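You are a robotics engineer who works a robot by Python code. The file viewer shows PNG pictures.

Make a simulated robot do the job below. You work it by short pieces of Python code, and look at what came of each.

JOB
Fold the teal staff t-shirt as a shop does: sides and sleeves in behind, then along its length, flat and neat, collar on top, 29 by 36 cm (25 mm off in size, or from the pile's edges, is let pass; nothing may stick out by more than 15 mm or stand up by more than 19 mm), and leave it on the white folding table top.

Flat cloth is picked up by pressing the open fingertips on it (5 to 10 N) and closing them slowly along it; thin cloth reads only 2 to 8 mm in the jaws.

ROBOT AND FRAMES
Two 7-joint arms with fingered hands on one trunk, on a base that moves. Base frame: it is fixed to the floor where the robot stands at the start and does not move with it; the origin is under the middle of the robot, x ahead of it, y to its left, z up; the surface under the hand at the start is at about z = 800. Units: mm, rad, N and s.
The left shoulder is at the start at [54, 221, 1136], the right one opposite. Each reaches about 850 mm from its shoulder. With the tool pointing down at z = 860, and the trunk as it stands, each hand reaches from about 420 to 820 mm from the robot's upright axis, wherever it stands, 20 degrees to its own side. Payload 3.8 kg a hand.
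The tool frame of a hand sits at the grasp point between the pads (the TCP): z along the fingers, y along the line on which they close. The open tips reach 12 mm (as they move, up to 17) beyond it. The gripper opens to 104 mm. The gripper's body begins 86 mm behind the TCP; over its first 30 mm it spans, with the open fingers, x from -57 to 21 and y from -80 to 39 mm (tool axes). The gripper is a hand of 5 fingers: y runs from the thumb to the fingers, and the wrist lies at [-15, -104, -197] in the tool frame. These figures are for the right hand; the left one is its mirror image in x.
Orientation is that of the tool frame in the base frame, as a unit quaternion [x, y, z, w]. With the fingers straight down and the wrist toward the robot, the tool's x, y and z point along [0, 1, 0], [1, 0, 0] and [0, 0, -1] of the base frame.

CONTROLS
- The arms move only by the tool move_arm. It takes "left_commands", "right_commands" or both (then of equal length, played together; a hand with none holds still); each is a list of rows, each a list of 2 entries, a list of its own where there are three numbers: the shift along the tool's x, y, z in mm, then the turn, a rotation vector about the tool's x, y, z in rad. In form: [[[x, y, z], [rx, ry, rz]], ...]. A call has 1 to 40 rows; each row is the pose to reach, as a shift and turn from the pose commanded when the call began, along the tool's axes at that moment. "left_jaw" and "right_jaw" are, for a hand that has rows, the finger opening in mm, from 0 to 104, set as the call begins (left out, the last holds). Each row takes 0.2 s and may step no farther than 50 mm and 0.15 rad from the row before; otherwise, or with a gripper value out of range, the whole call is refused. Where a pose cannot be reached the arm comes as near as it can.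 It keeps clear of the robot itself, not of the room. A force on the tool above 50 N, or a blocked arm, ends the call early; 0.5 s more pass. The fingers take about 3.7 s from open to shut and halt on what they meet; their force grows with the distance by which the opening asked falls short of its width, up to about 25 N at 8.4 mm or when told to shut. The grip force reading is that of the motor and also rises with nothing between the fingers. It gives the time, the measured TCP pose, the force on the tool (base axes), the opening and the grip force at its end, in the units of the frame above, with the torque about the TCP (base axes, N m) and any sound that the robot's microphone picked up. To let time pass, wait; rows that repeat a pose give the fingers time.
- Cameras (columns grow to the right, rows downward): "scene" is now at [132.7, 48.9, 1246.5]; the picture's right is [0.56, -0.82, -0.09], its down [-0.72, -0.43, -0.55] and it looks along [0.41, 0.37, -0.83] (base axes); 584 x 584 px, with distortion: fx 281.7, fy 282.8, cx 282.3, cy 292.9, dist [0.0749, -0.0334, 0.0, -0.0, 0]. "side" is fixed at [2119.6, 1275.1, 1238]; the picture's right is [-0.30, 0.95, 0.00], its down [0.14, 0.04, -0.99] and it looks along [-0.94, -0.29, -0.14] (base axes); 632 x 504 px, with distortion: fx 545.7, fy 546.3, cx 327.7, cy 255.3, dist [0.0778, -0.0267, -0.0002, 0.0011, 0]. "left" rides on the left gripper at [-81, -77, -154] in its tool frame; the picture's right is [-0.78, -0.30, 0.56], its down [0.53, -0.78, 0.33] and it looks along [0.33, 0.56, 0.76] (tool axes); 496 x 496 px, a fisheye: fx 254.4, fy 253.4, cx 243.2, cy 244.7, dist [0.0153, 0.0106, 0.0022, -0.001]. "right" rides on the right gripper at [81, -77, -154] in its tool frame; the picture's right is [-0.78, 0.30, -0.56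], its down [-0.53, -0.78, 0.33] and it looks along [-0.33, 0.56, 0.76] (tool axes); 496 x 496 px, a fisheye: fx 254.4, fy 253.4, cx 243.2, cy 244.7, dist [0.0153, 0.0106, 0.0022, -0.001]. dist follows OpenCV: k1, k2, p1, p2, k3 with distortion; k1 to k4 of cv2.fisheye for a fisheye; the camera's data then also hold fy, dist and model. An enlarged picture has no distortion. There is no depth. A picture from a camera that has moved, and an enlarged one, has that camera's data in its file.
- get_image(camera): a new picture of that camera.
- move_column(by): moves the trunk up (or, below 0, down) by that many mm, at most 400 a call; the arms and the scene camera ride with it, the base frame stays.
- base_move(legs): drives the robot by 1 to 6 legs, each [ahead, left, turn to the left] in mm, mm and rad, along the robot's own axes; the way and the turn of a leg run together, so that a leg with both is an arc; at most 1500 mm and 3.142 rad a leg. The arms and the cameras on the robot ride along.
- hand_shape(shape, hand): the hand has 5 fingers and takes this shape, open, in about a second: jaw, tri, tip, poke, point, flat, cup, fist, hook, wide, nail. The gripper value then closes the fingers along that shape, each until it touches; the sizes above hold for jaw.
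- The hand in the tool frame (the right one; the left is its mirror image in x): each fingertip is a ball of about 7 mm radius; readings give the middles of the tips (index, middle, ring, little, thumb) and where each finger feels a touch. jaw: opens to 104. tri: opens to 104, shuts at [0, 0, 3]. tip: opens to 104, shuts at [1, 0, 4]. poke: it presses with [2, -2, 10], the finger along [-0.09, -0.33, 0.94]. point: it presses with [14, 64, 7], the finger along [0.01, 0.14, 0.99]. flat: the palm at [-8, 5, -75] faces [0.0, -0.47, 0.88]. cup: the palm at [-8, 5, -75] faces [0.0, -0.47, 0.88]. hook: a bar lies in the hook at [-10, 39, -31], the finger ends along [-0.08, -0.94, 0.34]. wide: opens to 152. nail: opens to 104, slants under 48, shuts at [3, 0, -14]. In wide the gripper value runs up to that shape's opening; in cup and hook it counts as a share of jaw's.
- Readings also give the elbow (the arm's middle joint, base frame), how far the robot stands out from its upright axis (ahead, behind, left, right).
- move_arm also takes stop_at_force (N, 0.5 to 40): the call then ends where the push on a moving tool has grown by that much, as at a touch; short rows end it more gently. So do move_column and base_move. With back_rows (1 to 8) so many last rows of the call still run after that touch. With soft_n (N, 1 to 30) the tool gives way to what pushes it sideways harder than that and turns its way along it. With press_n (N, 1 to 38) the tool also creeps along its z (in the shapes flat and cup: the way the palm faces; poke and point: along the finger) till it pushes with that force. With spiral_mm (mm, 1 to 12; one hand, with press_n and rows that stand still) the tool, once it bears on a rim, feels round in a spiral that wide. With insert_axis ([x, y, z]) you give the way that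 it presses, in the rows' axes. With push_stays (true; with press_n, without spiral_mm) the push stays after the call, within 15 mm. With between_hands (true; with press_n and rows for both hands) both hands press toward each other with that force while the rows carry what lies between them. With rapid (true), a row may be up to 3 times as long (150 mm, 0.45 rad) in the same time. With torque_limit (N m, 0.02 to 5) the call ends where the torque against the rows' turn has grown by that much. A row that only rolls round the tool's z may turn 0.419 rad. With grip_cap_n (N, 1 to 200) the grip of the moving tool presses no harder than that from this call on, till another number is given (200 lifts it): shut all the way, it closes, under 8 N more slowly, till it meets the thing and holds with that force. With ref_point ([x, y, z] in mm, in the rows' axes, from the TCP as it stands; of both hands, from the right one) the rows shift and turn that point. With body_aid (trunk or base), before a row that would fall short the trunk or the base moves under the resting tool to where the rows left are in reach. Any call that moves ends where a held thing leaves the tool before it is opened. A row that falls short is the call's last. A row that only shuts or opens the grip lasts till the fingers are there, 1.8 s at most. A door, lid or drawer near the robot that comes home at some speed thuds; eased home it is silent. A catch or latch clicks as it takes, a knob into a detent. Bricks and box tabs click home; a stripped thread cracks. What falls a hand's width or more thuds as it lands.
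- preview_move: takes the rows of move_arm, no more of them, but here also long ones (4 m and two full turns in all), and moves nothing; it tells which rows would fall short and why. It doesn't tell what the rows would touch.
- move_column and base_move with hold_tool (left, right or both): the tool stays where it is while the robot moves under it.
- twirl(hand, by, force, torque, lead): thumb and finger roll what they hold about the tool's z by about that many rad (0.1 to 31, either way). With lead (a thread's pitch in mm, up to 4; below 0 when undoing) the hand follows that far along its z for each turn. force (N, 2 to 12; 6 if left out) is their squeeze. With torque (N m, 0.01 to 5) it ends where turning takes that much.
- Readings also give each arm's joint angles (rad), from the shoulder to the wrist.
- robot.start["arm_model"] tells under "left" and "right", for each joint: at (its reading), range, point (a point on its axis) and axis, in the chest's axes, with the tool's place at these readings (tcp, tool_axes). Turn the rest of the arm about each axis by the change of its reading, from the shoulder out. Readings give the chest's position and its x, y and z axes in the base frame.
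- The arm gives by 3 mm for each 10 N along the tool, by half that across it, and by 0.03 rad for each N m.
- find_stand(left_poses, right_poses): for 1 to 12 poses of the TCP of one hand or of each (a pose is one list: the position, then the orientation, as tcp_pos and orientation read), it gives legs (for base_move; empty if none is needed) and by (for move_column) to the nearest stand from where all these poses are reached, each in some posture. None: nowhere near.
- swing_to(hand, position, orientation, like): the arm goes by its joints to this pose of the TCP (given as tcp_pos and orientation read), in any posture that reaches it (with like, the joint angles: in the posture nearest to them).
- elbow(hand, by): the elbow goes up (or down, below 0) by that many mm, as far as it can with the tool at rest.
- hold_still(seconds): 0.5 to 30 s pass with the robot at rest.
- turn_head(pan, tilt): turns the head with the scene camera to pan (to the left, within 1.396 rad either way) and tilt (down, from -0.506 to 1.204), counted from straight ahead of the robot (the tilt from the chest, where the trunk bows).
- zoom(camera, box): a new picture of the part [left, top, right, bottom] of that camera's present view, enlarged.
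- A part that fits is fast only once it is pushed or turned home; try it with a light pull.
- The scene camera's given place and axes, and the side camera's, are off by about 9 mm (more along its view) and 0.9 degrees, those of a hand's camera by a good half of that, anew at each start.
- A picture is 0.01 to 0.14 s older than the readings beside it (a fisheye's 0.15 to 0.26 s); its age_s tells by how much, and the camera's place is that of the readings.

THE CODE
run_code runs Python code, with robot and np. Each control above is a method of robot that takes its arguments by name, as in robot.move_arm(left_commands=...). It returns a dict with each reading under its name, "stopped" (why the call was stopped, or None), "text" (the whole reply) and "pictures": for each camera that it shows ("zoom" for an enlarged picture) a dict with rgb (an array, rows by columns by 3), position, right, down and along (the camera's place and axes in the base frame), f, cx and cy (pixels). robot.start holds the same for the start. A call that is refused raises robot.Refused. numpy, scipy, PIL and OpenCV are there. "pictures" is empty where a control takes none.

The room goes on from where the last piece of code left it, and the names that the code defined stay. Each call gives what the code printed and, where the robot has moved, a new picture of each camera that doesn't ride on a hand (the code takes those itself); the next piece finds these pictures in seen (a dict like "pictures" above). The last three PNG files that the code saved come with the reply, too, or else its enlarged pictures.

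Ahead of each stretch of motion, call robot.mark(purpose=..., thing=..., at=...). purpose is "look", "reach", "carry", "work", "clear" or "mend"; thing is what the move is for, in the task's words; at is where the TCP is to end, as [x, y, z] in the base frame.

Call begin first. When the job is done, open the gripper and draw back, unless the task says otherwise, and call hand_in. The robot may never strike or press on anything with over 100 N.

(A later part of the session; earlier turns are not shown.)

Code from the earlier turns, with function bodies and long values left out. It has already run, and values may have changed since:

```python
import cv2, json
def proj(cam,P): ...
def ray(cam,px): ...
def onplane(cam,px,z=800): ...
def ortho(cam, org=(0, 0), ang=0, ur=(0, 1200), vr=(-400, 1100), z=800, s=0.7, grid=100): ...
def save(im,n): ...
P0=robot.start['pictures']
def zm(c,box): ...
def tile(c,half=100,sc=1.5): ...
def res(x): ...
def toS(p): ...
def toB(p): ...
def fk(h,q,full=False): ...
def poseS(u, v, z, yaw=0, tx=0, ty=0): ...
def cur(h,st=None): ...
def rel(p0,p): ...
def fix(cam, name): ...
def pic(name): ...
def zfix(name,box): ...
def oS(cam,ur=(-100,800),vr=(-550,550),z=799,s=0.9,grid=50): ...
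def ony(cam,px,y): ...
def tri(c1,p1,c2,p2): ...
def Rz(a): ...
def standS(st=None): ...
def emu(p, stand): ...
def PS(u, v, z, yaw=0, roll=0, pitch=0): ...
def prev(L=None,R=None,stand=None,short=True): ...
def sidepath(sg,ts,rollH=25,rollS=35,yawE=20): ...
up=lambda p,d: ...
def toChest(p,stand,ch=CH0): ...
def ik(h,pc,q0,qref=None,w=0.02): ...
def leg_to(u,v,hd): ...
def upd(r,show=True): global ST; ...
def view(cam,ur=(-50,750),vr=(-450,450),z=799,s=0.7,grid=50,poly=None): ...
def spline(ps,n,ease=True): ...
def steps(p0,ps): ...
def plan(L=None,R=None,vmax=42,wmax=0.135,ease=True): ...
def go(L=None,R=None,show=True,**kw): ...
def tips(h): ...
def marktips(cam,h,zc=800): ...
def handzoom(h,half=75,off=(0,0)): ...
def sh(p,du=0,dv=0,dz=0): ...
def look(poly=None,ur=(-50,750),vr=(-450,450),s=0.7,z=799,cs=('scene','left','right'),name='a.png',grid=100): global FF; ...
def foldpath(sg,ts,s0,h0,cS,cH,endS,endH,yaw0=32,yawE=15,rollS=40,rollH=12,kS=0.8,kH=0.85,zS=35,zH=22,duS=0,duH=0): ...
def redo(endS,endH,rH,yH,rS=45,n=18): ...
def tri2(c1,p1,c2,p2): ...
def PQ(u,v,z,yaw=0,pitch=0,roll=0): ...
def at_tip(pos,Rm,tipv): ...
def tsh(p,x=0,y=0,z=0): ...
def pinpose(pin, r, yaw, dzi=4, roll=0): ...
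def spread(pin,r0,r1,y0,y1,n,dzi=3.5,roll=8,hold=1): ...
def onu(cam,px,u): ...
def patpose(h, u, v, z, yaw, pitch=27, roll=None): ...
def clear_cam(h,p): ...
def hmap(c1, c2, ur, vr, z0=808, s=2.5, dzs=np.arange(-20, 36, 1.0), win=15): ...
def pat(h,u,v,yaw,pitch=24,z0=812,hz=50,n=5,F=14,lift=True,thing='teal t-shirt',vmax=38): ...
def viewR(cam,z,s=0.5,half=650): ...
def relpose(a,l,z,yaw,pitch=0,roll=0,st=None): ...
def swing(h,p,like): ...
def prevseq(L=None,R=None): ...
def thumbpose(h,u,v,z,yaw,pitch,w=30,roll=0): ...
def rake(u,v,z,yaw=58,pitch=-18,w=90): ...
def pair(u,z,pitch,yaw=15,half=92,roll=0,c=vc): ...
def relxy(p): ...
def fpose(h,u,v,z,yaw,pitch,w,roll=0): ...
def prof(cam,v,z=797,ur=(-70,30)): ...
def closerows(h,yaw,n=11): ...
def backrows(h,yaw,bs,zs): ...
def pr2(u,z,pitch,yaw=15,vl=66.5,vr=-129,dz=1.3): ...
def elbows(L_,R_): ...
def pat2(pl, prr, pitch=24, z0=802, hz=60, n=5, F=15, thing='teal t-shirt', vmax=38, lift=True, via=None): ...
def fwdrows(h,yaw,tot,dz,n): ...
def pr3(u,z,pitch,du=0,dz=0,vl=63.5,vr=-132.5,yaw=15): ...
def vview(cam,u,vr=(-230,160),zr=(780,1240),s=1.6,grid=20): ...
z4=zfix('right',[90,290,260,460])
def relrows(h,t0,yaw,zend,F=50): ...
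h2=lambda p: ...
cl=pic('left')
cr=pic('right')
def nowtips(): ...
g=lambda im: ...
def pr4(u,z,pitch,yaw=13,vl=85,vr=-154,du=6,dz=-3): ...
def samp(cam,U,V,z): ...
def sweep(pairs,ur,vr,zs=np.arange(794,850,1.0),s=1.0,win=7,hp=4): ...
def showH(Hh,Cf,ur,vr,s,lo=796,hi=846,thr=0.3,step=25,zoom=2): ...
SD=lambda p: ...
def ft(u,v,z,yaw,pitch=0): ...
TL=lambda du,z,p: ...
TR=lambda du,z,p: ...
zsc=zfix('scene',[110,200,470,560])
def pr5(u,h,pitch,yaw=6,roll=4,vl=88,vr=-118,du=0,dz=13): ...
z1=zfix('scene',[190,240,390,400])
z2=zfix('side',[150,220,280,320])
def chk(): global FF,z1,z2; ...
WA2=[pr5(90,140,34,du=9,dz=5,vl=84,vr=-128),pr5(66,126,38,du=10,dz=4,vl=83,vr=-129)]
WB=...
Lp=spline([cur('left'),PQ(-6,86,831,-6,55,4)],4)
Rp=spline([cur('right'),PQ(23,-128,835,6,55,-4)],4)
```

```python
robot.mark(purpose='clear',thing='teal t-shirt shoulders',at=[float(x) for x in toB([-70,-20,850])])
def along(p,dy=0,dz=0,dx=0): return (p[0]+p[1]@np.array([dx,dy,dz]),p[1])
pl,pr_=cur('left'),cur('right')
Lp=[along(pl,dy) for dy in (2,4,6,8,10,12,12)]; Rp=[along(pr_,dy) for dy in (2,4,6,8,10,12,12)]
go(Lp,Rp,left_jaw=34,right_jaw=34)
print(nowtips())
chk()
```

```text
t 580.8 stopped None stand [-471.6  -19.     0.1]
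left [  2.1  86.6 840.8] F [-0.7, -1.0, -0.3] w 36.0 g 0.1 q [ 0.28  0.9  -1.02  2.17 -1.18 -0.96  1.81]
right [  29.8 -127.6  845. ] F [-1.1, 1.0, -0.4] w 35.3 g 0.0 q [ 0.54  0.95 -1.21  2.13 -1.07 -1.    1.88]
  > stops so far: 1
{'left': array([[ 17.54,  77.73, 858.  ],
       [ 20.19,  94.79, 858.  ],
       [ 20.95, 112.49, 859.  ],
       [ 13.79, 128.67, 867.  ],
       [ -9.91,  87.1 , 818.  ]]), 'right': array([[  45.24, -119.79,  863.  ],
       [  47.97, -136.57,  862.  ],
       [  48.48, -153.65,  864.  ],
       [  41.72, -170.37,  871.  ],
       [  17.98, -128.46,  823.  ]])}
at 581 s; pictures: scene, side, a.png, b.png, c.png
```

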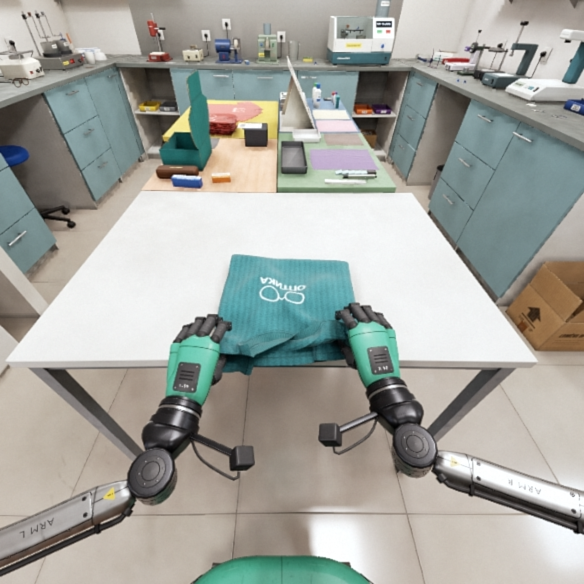

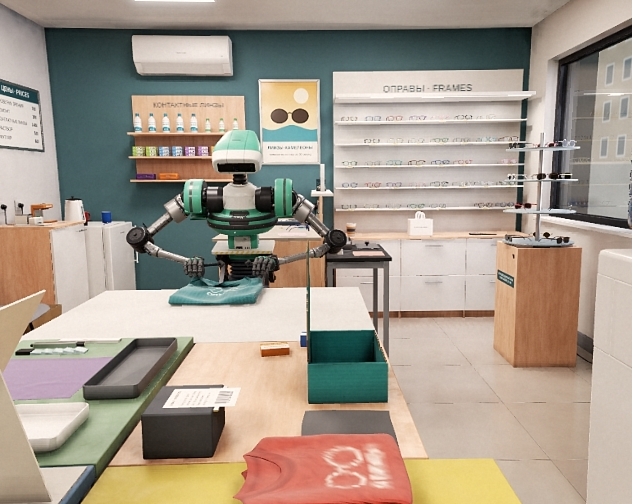

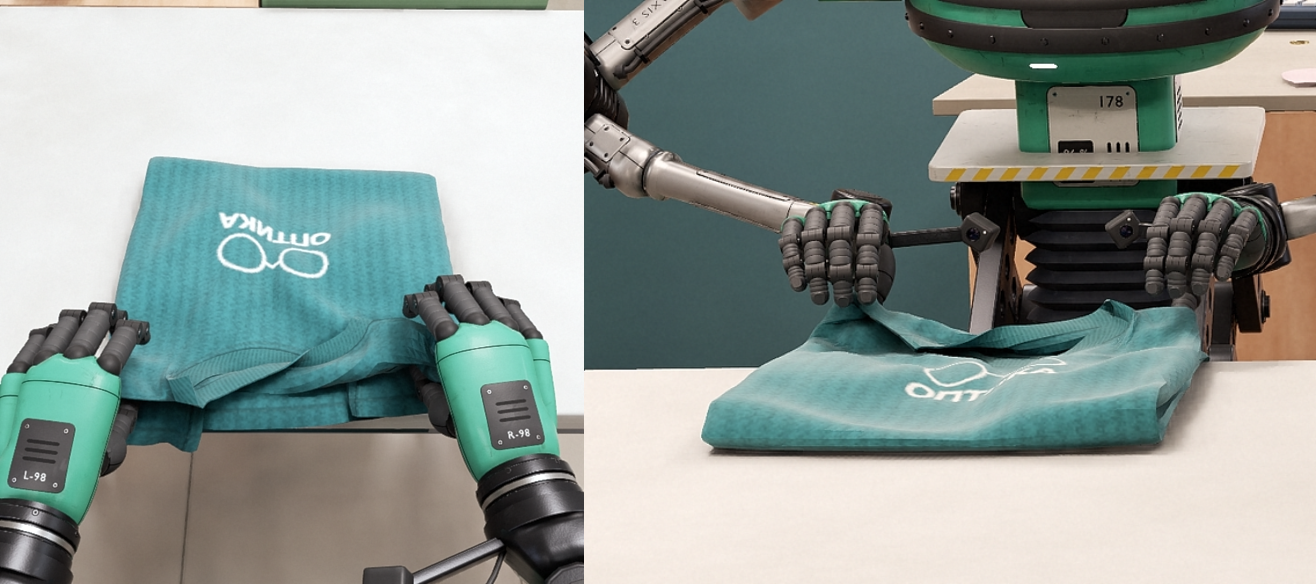

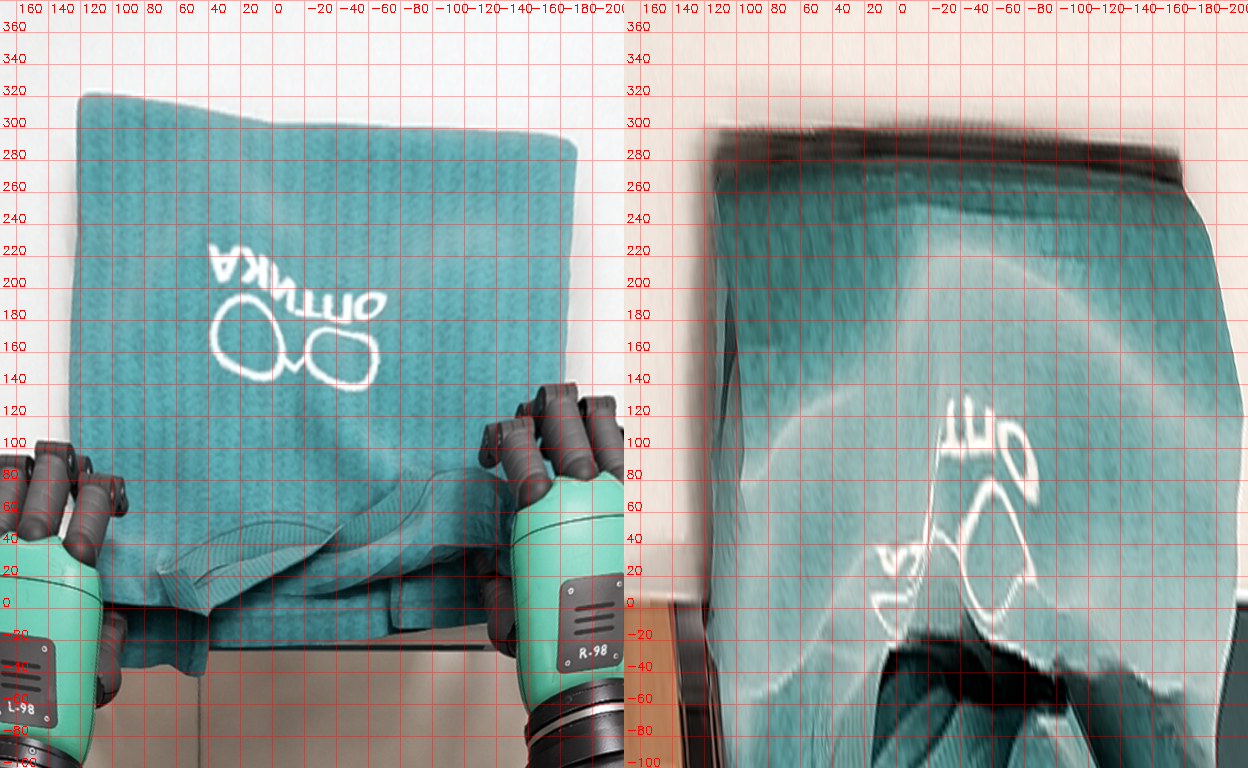

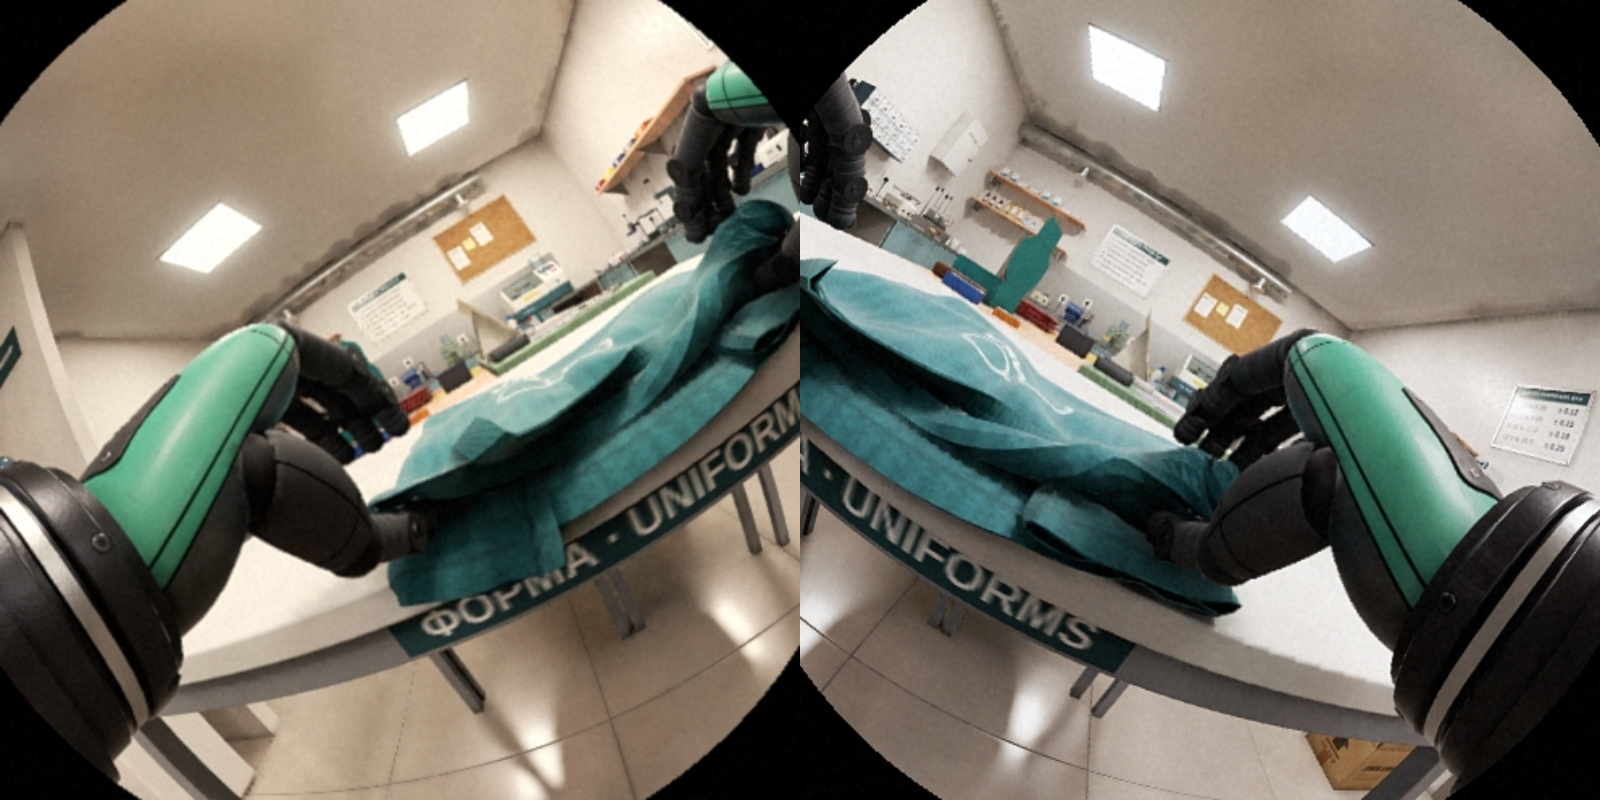

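```python
za=zfix('scene',[210,305,370,385]); zb=zfix('side',[180,255,270,305])
save(np.vstack([cv2.resize(za['rgb'],None,fx=2,fy=2,interpolation=cv2.INTER_CUBIC)]),'a.png')
save(cv2.resize(zb['rgb'],None,fx=2,fy=2,interpolation=cv2.INTER_CUBIC),'b.png')
print(za['rgb'].shape,zb['rgb'].shape)
```

```text
(584, 584, 3) (504, 632, 3)
at 581 s; pictures: a.png, b.png
```

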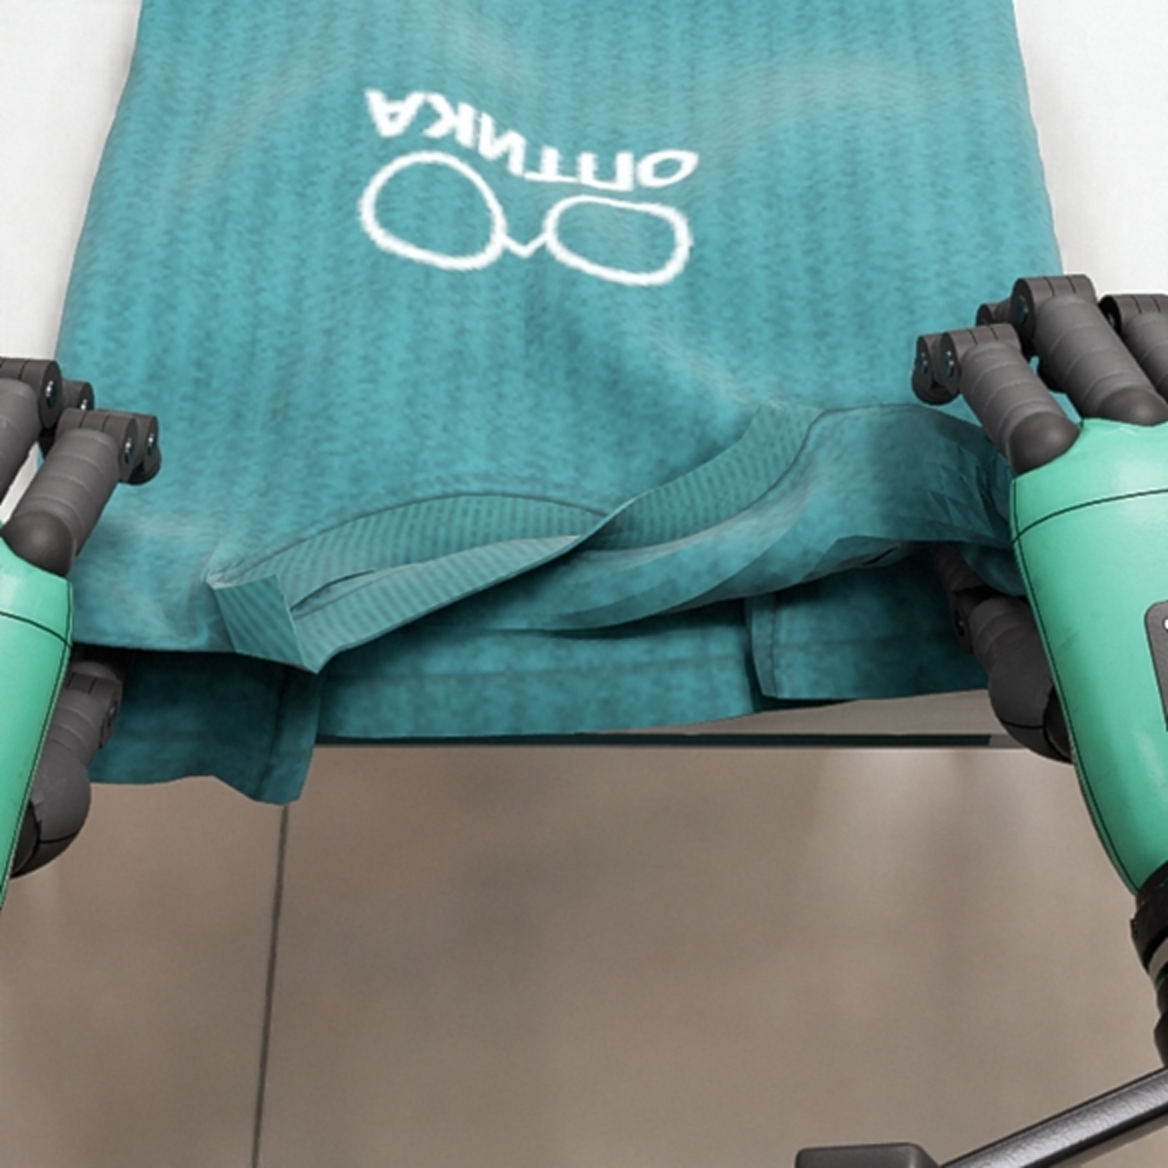

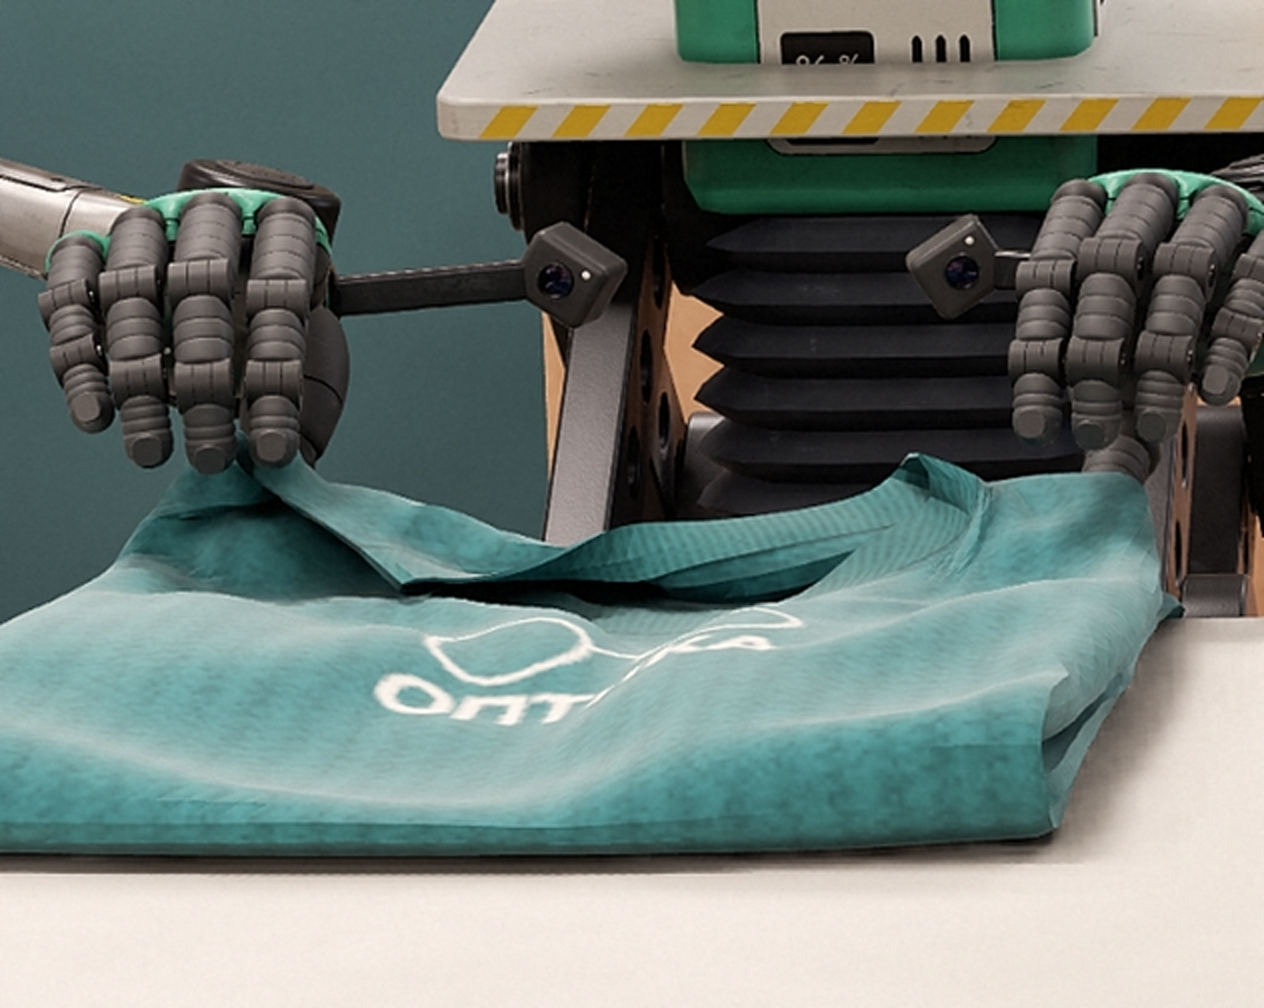

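```python
for n,a,b in [('R tip',(755,405),(400,585)),('R junction',(820,410),(352,543)),('R crest',(925,406),(250,472)),('L tip',(275,570),(912,457)),('L junc',(210,580),(985,487)),('band mid',(590,535),(548,548)),('lens R near',(650,283),(490,622)),('O',(697,158),(378,690)),('R idx',(932,385),(272,447))]:
    print(n,tri2(za,np.array(a)/2,zb,np.array(b)/2))
hr=handzoom('right',90,(-30,10)); hl=handzoom('left',90,(30,10))
save(np.hstack([g(hl['rgb']),g(hr['rgb'])]),'a.png')
c=pic('left'); q=proj(c,cur('right')[0]); print(q)
zc=zfix('left',[376,100,496,220]); zd=zfix('right',[0,110,120,230])
save(np.hstack([g(zc['rgb']),g(zd['rgb'])]),'b.png')
```

```text
R tip (array([ 69.3, -80.8, 823.4]), np.float64(5.0))
R junction (array([ 59. , -96.1, 833.3]), np.float64(3.5))
R crest (array([  47.3, -123.2,  850.2]), np.float64(8.4))
L tip (array([ -3.2,  47.7, 844.3]), np.float64(1.4))
L junc (array([ -0.4,  66.5, 835.8]), np.float64(2.0))
band mid (array([ 25.5, -40.7, 823.9]), np.float64(19.8))
lens R near (array([115.8, -50.9, 823. ]), np.float64(0.4))
O (array([176.1, -69.1, 817.8]), np.float64(0.3))
R idx (array([  46.3, -120.4,  858.1]), np.float64(1.5))
[445.23 156.  ]
at 581 s; pictures: a.png, b.png
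```

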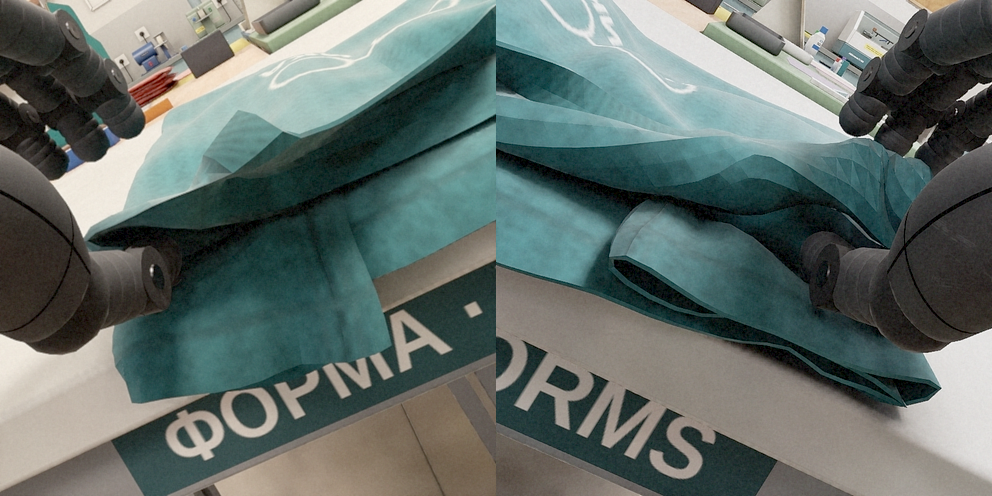

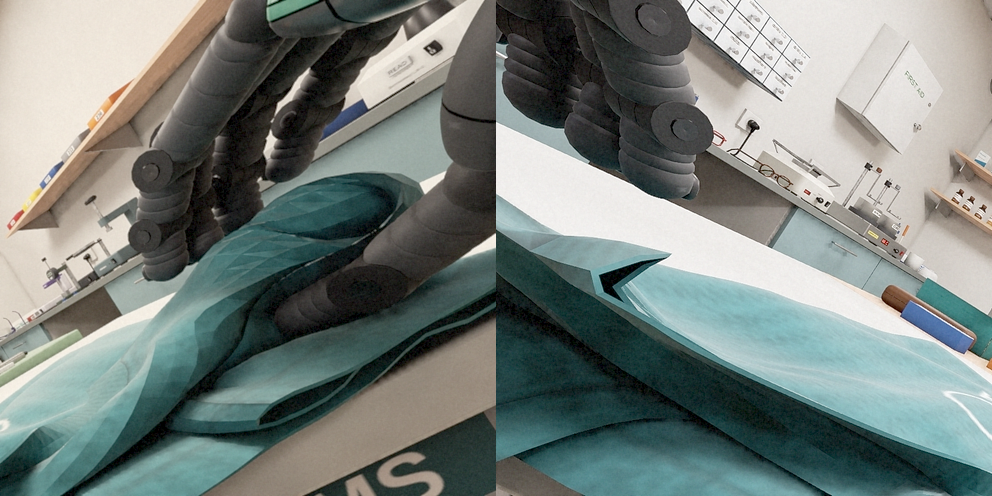

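```python
pics=[(k,v) for k,v in list(globals().items()) if isinstance(v,dict) and 'rgb' in v and 'position' in v]
for k,v in pics: print(k,toS(v['position']).round(),v['rgb'].shape,round(v['f']),end=' | ')
print()
dd=[(k,list(v.keys())) for k,v in list(globals().items()) if isinstance(v,dict) and len(v) and all(isinstance(x,dict) and 'rgb' in x for x in v.values())]
print(dd)
import os,glob; print(os.getcwd(),glob.glob('*'))
```

```text
z2 [2138.  324. 1237.] (504, 632, 3) 2508 | c [-182.   35.  868.] (496, 496, 3) 254 | zc [-182.   35.  868.] (496, 496, 3) 430 | zw [2138.  324. 1237.] (504, 632, 3) 2873 | zr [500. -48. 972.] (496, 496, 3) 805 | zl [505.  28. 971.] (496, 496, 3) 812 | zl2 [  98.  113. 1267.] (496, 496, 3) 273 | zr2 [-156. -123.  921.] (496, 496, 3) 573 | L [ 326. -144.  896.] (496, 496, 3) 254 | zs1 [ -11.  -17. 1264.] (584, 584, 3) 2356 | zs2 [ -11.  -17. 1263.] (584, 584, 3) 3173 | zs3 [-314.  -20. 1264.] (584, 584, 3) 2376 | zl3 [ 427. -124. 1023.] (496, 496, 3) 1268 | zs4 [-121.    8. 1248.] (584, 584, 3) 3352 | zr3 [ -29.  -70. 1014.] (496, 496, 3) 1521 | zr4 [ -29.  -70. 1014.] (496, 496, 3) 942 | z1 [-308.   -9. 1266.] (584, 584, 3) 694 | zr5 [ -29.  -69. 1014.] (496, 496, 3) 1806 | zl5 [ 413. -195.  930.] (496, 496, 3) 963 | zn [ 508. -166. 1017.] (496, 496, 3) 486 | za [-308.   -9. 1266.] (584, 584, 3) 1034 | zb [2138.  324. 1237.] (504, 632, 3) 3860 | zd [-149.  -76.  875.] (496, 496, 3) 479 | zd0 [2138.  324. 1237.] (504, 632, 3) 2880 | sd [2138.  324. 1237.] (504, 632, 3) 546 | Rr [ 457. -205. 1039.] (496, 496, 3) 254 | Sc [-317.  -24. 1263.] (584, 584, 3) 282 | z3 [  16.    5. 1337.] (496, 496, 3) 325 | Lc [  94.  -73. 1025.] (496, 496, 3) 254 | ze [-121.    8. 1247.] (584, 584, 3) 1649 | zf [2138.  324. 1237.] (504, 632, 3) 4312 | zg [-121.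    8. 1247.] (584, 584, 3) 1188 | L1 [ 412.  113. 1026.] (496, 496, 3) 254 | zL1 [ 412.  113. 1026.] (496, 496, 3) 737 | zR1 [ -55.   31. 1015.] (496, 496, 3) 714 | zL [189.  13. 985.] (496, 496, 3) 655 | zR [192. -73. 990.] (496, 496, 3) 645 | zc2 [2138.  324. 1237.] (504, 632, 3) 6890 | zq [2138.  324. 1237.] (504, 632, 3) 1382 | hl [-182.   35.  868.] (496, 496, 3) 571 | hr [-149.  -76.  875.] (496, 496, 3) 567 | cn [-161.  -84.  907.] (496, 496, 3) 668 | zsc [  -7.  -12. 1267.] (584, 584, 3) 470 | zsd [2138.  324. 1237.] (504, 632, 3) 2681 | cl [ 324.   29. 1025.] (496, 496, 3) 254 | cr [ 326.  -98. 1029.] (496, 496, 3) 254 | z4 [ 217.  -73. 1142.] (496, 496, 3) 440 | S_ [  -7.  -12. 1267.] (584, 584, 3) 282 | D_ [2138.  324. 1237.] (504, 632, 3) 546 | zz [2138.  324. 1237.] (504, 632, 3) 1725 | z2old [2138.  324. 1237.] (504, 632, 3) 2508 | z1old [-308.   -9. 1265.] (584, 584, 3) 694 | 
[('seen', ['scene', 'side']), ('P0', ['scene', 'right', 'left', 'side']), ('Z', [('scene', 'HR'), ('scene', 'AR'), ('scene', 'CR2'), ('scene', 'CR1'), ('scene', 'NR'), ('scene', 'NL'), ('scene', 'CL1'), ('scene', 'CL2'), ('scene', 'AL'), ('scene', 'TNR'), ('scene', 'TFR'), ('scene', 'TFL'), ('left', 'HL'), ('left', 'AL'), ('left', 'CL2'), ('left', 'AR'), ('left', 'CR2'), ('left', 'CR1'), ('left', 'NR'), ('left', 'NL'), ('left', 'TFR'), ('left', 'TNL'), ('right', 'HR'), ('right', 'AR'), ('right', 'CR2'), ('right', 'CR1'), ('right', 'NR'), ('right', 'NL'), ('right', 'TNR'), ('right', 'TFR'), ('side', 'HR'), ('side', 'HL'), ('side', 'CR1'), ('side', 'CL1'), ('side', 'AR'), ('side', 'AL'), ('side', 'NL'), ('side', 'CR2'), ('side', 'CL2'), ('side', 'TNR'), ('side', 'TNL')]), ('F0', ['scene', 'left', 'right', 'side']), ('F1', ['scene', 'left', 'right', 'side']), ('FF', ['left', 'right'])]
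/workdir/runs/start0 ['now.json', 'a.png', 'c.png', 'printed.txt', 'pics', 'b.png']
at 581 s; pictures: none, as the robot has not moved
```

```python
ims=[view(c,(-60,720),(-260,220),800,1.0,50) for c in (zsc,cl,cr,z4)]
save(np.hstack(ims),'a.png')
ims=[view(P0[c],(-60,740),(-480,480),798,0.9,50) for c in ('scene','side')]
save(np.hstack(ims),'b.png')
ims=[view(P0[c],(-60,740),(-480,480),798,0.9,50) for c in ('left','right')]
save(np.hstack(ims),'c.png')
```

```text
at 581 s; pictures: a.png, b.png, c.png
```

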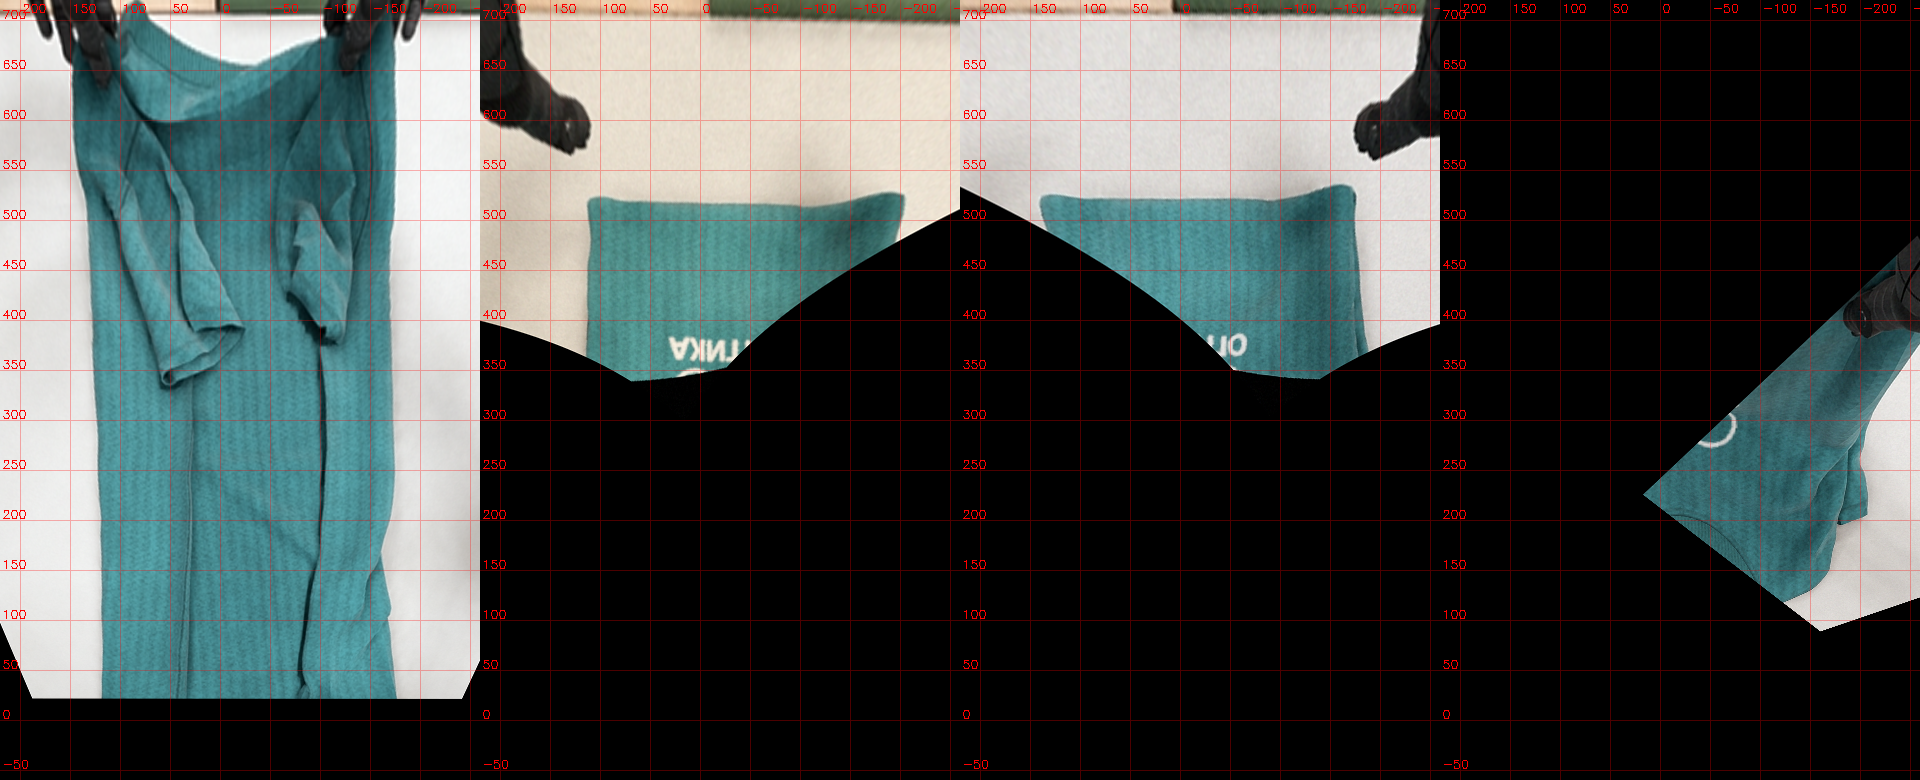

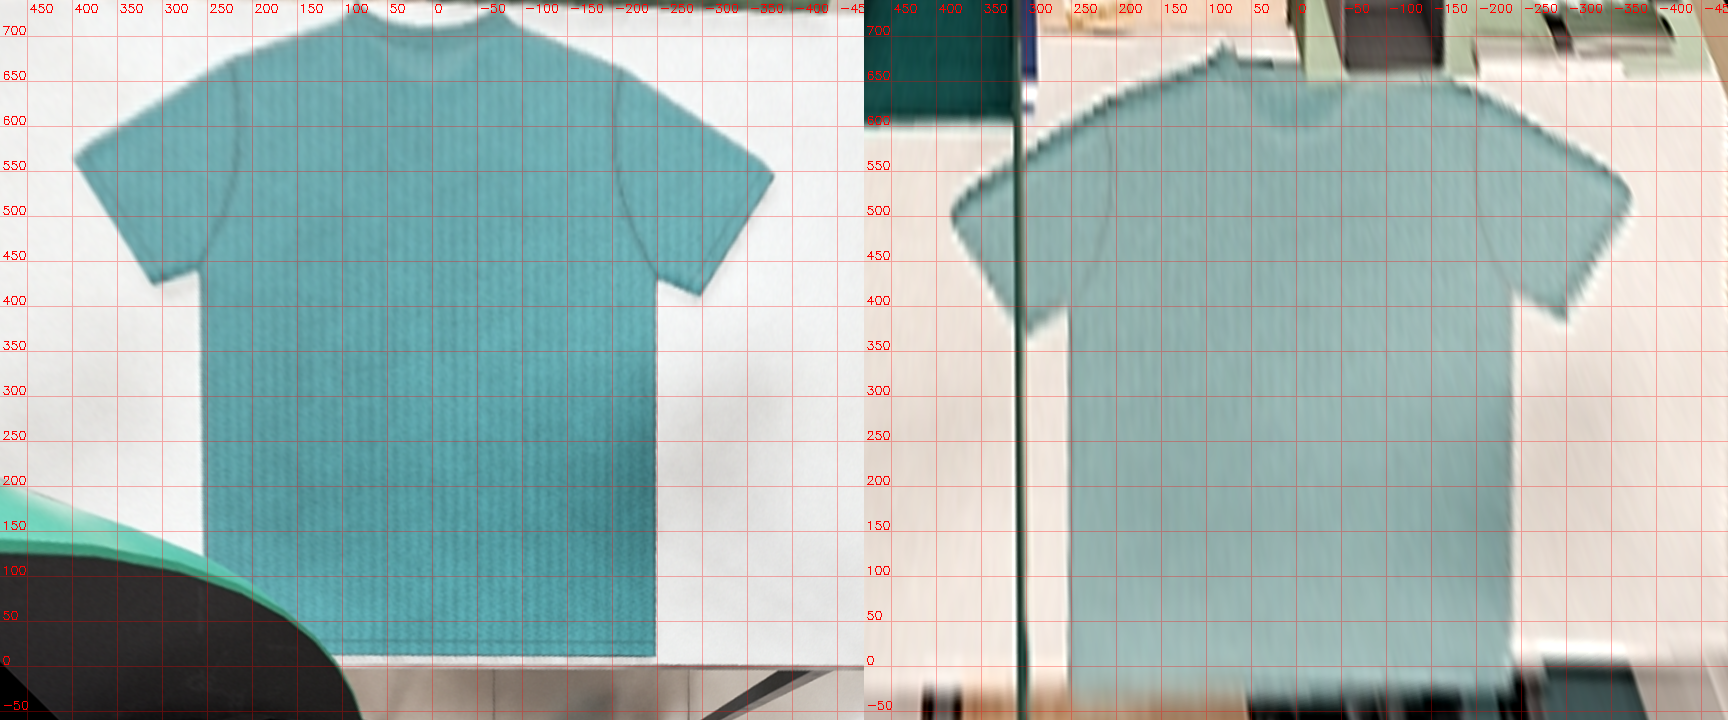

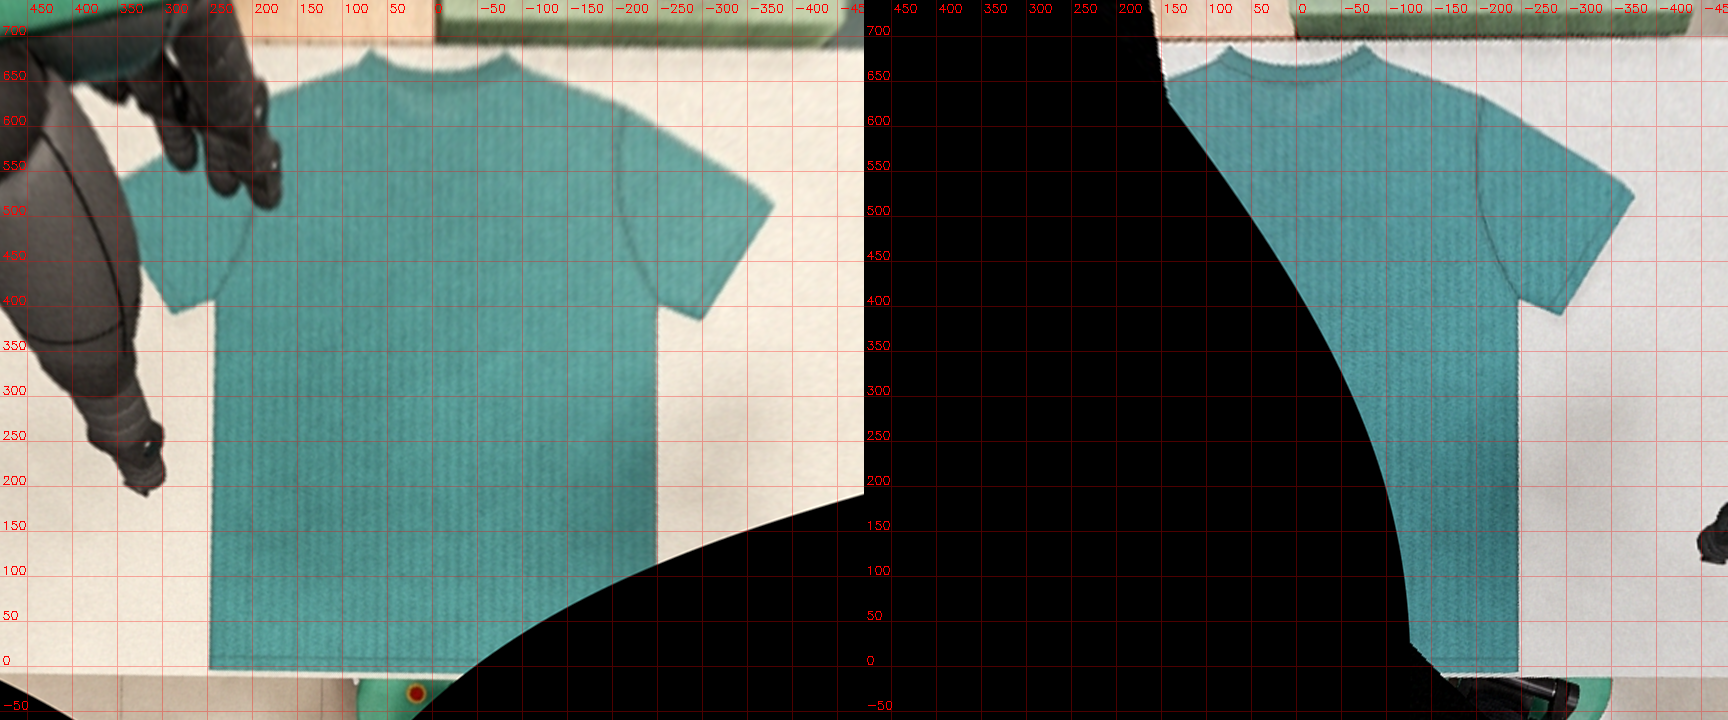

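```python
for n,a,b in [('A bottom-left',(366,92),(775,648)),('K bottom',(430,103),(700,652)),('O bottom',(672,150),(400,708)),('P bottom',(590,168),(505,722)),('lensL left',(363,208),(802,619)),('lensR right',(690,240),(428,640))]:
    print(n,tri2(za,np.array(a)/2,zb,np.array(b)/2))
zs_=zfix('scene',[205,240,375,390]); zq_=zfix('side',[160,262,272,316])
Hh,Cf,U,V=sweep([(zs_,zq_)],(-40,320),(-200,140),zs=np.arange(796,856,1.0),s=1.0,win=6,hp=3)
save(showH(Hh,Cf,(-40,320),(-200,140),1.0,796,850,0.25,20,3),'a.png')
save(np.hstack([view(zs_,(-60,340),(-200,140),z,2.0,20) for z in (810,830)]),'b.png')
```

```text
A bottom-left (array([192.5,  36.2, 830.8]), np.float64(0.8))
K bottom (array([188.9,  16.1, 829.3]), np.float64(0.0))
O bottom (array([183.5, -61.9, 814.5]), np.float64(0.2))
P bottom (array([180. , -35.7, 809.7]), np.float64(0.6))
lensL left (array([142. ,  35.4, 828. ]), np.float64(0.6))
lensR right (array([134.6, -63.9, 822.2]), np.float64(0.6))
at 581 s; pictures: a.png, b.png
```

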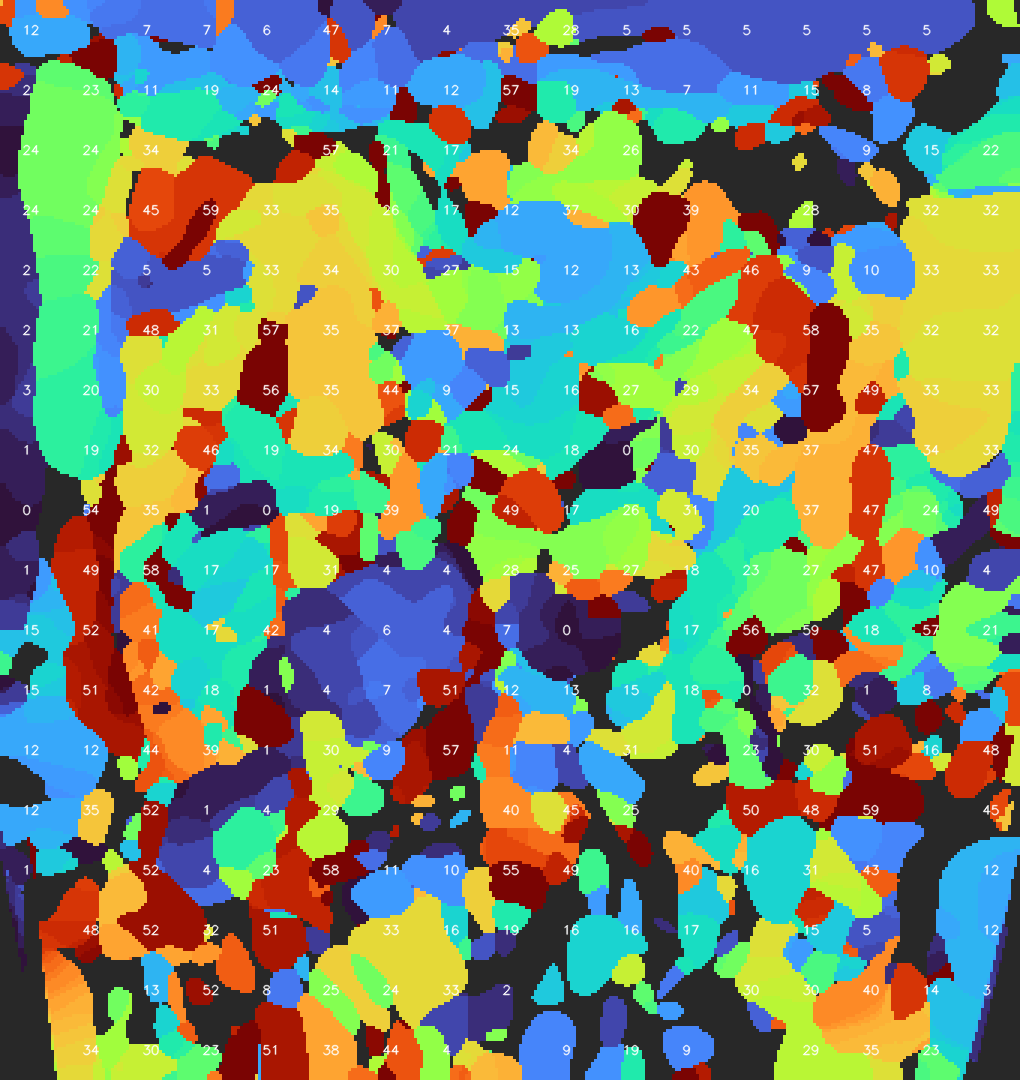

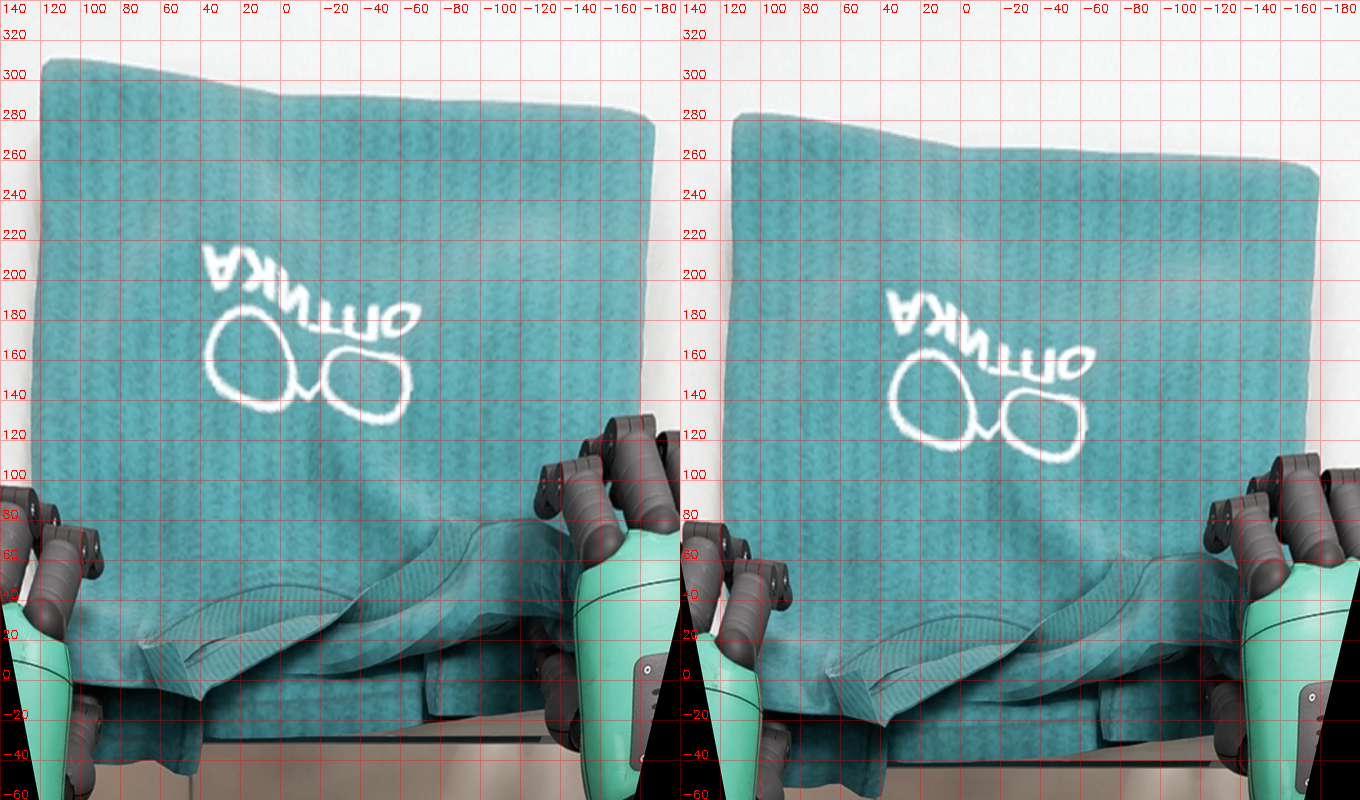

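```python
robot.mark(purpose='mend',thing='folded-over right shoulder of the t-shirt',at=[float(x) for x in toB([0,-128,835])])
tp=tips('right')[4]; print(tp)
p1=thumbpose('right',20,-128,825,6,42,28,-4); p2=thumbpose('right',-2,-128,824,6,42,28,-4)
Rp=spline([cur('right'),p1],4)+spline([p1,p2],4)
print(prev(None,Rp))
go(None,Rp,right_jaw=27)
print(nowtips()['right'])
def chk2():
    global za,zb,zc,zd,hl,hr
    za=zfix('scene',[210,305,370,385]); zb=zfix('side',[180,255,270,305])
    save(cv2.resize(za['rgb'][130:480],None,fx=2,fy=2,interpolation=cv2.INTER_CUBIC),'a.png')
    save(cv2.resize(zb['rgb'][60:440],None,fx=2,fy=2,interpolation=cv2.INTER_CUBIC),'b.png')
    hr=handzoom('right',110,(-40,0)); hl=handzoom('left',110,(40,0))
    def oth(h,o):
        c=pic(h); q=proj(c,cur(o)[0]); x=int(np.clip(q[0]-65,0,366)); y=int(np.clip(q[1]-55,0,366)); return zfix(h,[x,y,x+130,y+130])
    zc=oth('left','right'); zd=oth('right','left')
    save(np.vstack([np.hstack([g(hl['rgb']),g(hr['rgb'])]),np.hstack([g(zd['rgb']),g(zc['rgb'])])]),'c.png')
chk2()
```

```text
[  17.57 -128.37  823.17]
every row is in reach
t 583.1 stopped None stand [-471.6  -18.9    0.1]
left [  1.9  86.5 840.6] F [-0.6, -0.9, -0.3] w 36.0 g 0.0 q [ 0.28  0.9  -1.02  2.18 -1.18 -0.96  1.81]
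right [  12.4 -126.5  840.8] F [-0.8, 1.0, -0.7] w 17.8 g 0.8 q [ 0.6   1.01 -1.2   2.26 -0.67 -1.02  1.65]
  > stops so far: 1
[[  26.59 -118.71  849.  ]
 [  28.05 -136.12  848.  ]
 [  25.4  -153.17  847.  ]
 [  20.23 -168.32  856.  ]
 [   3.44 -127.72  828.  ]]
at 583 s; pictures: scene, side, a.png, b.png, c.png
```

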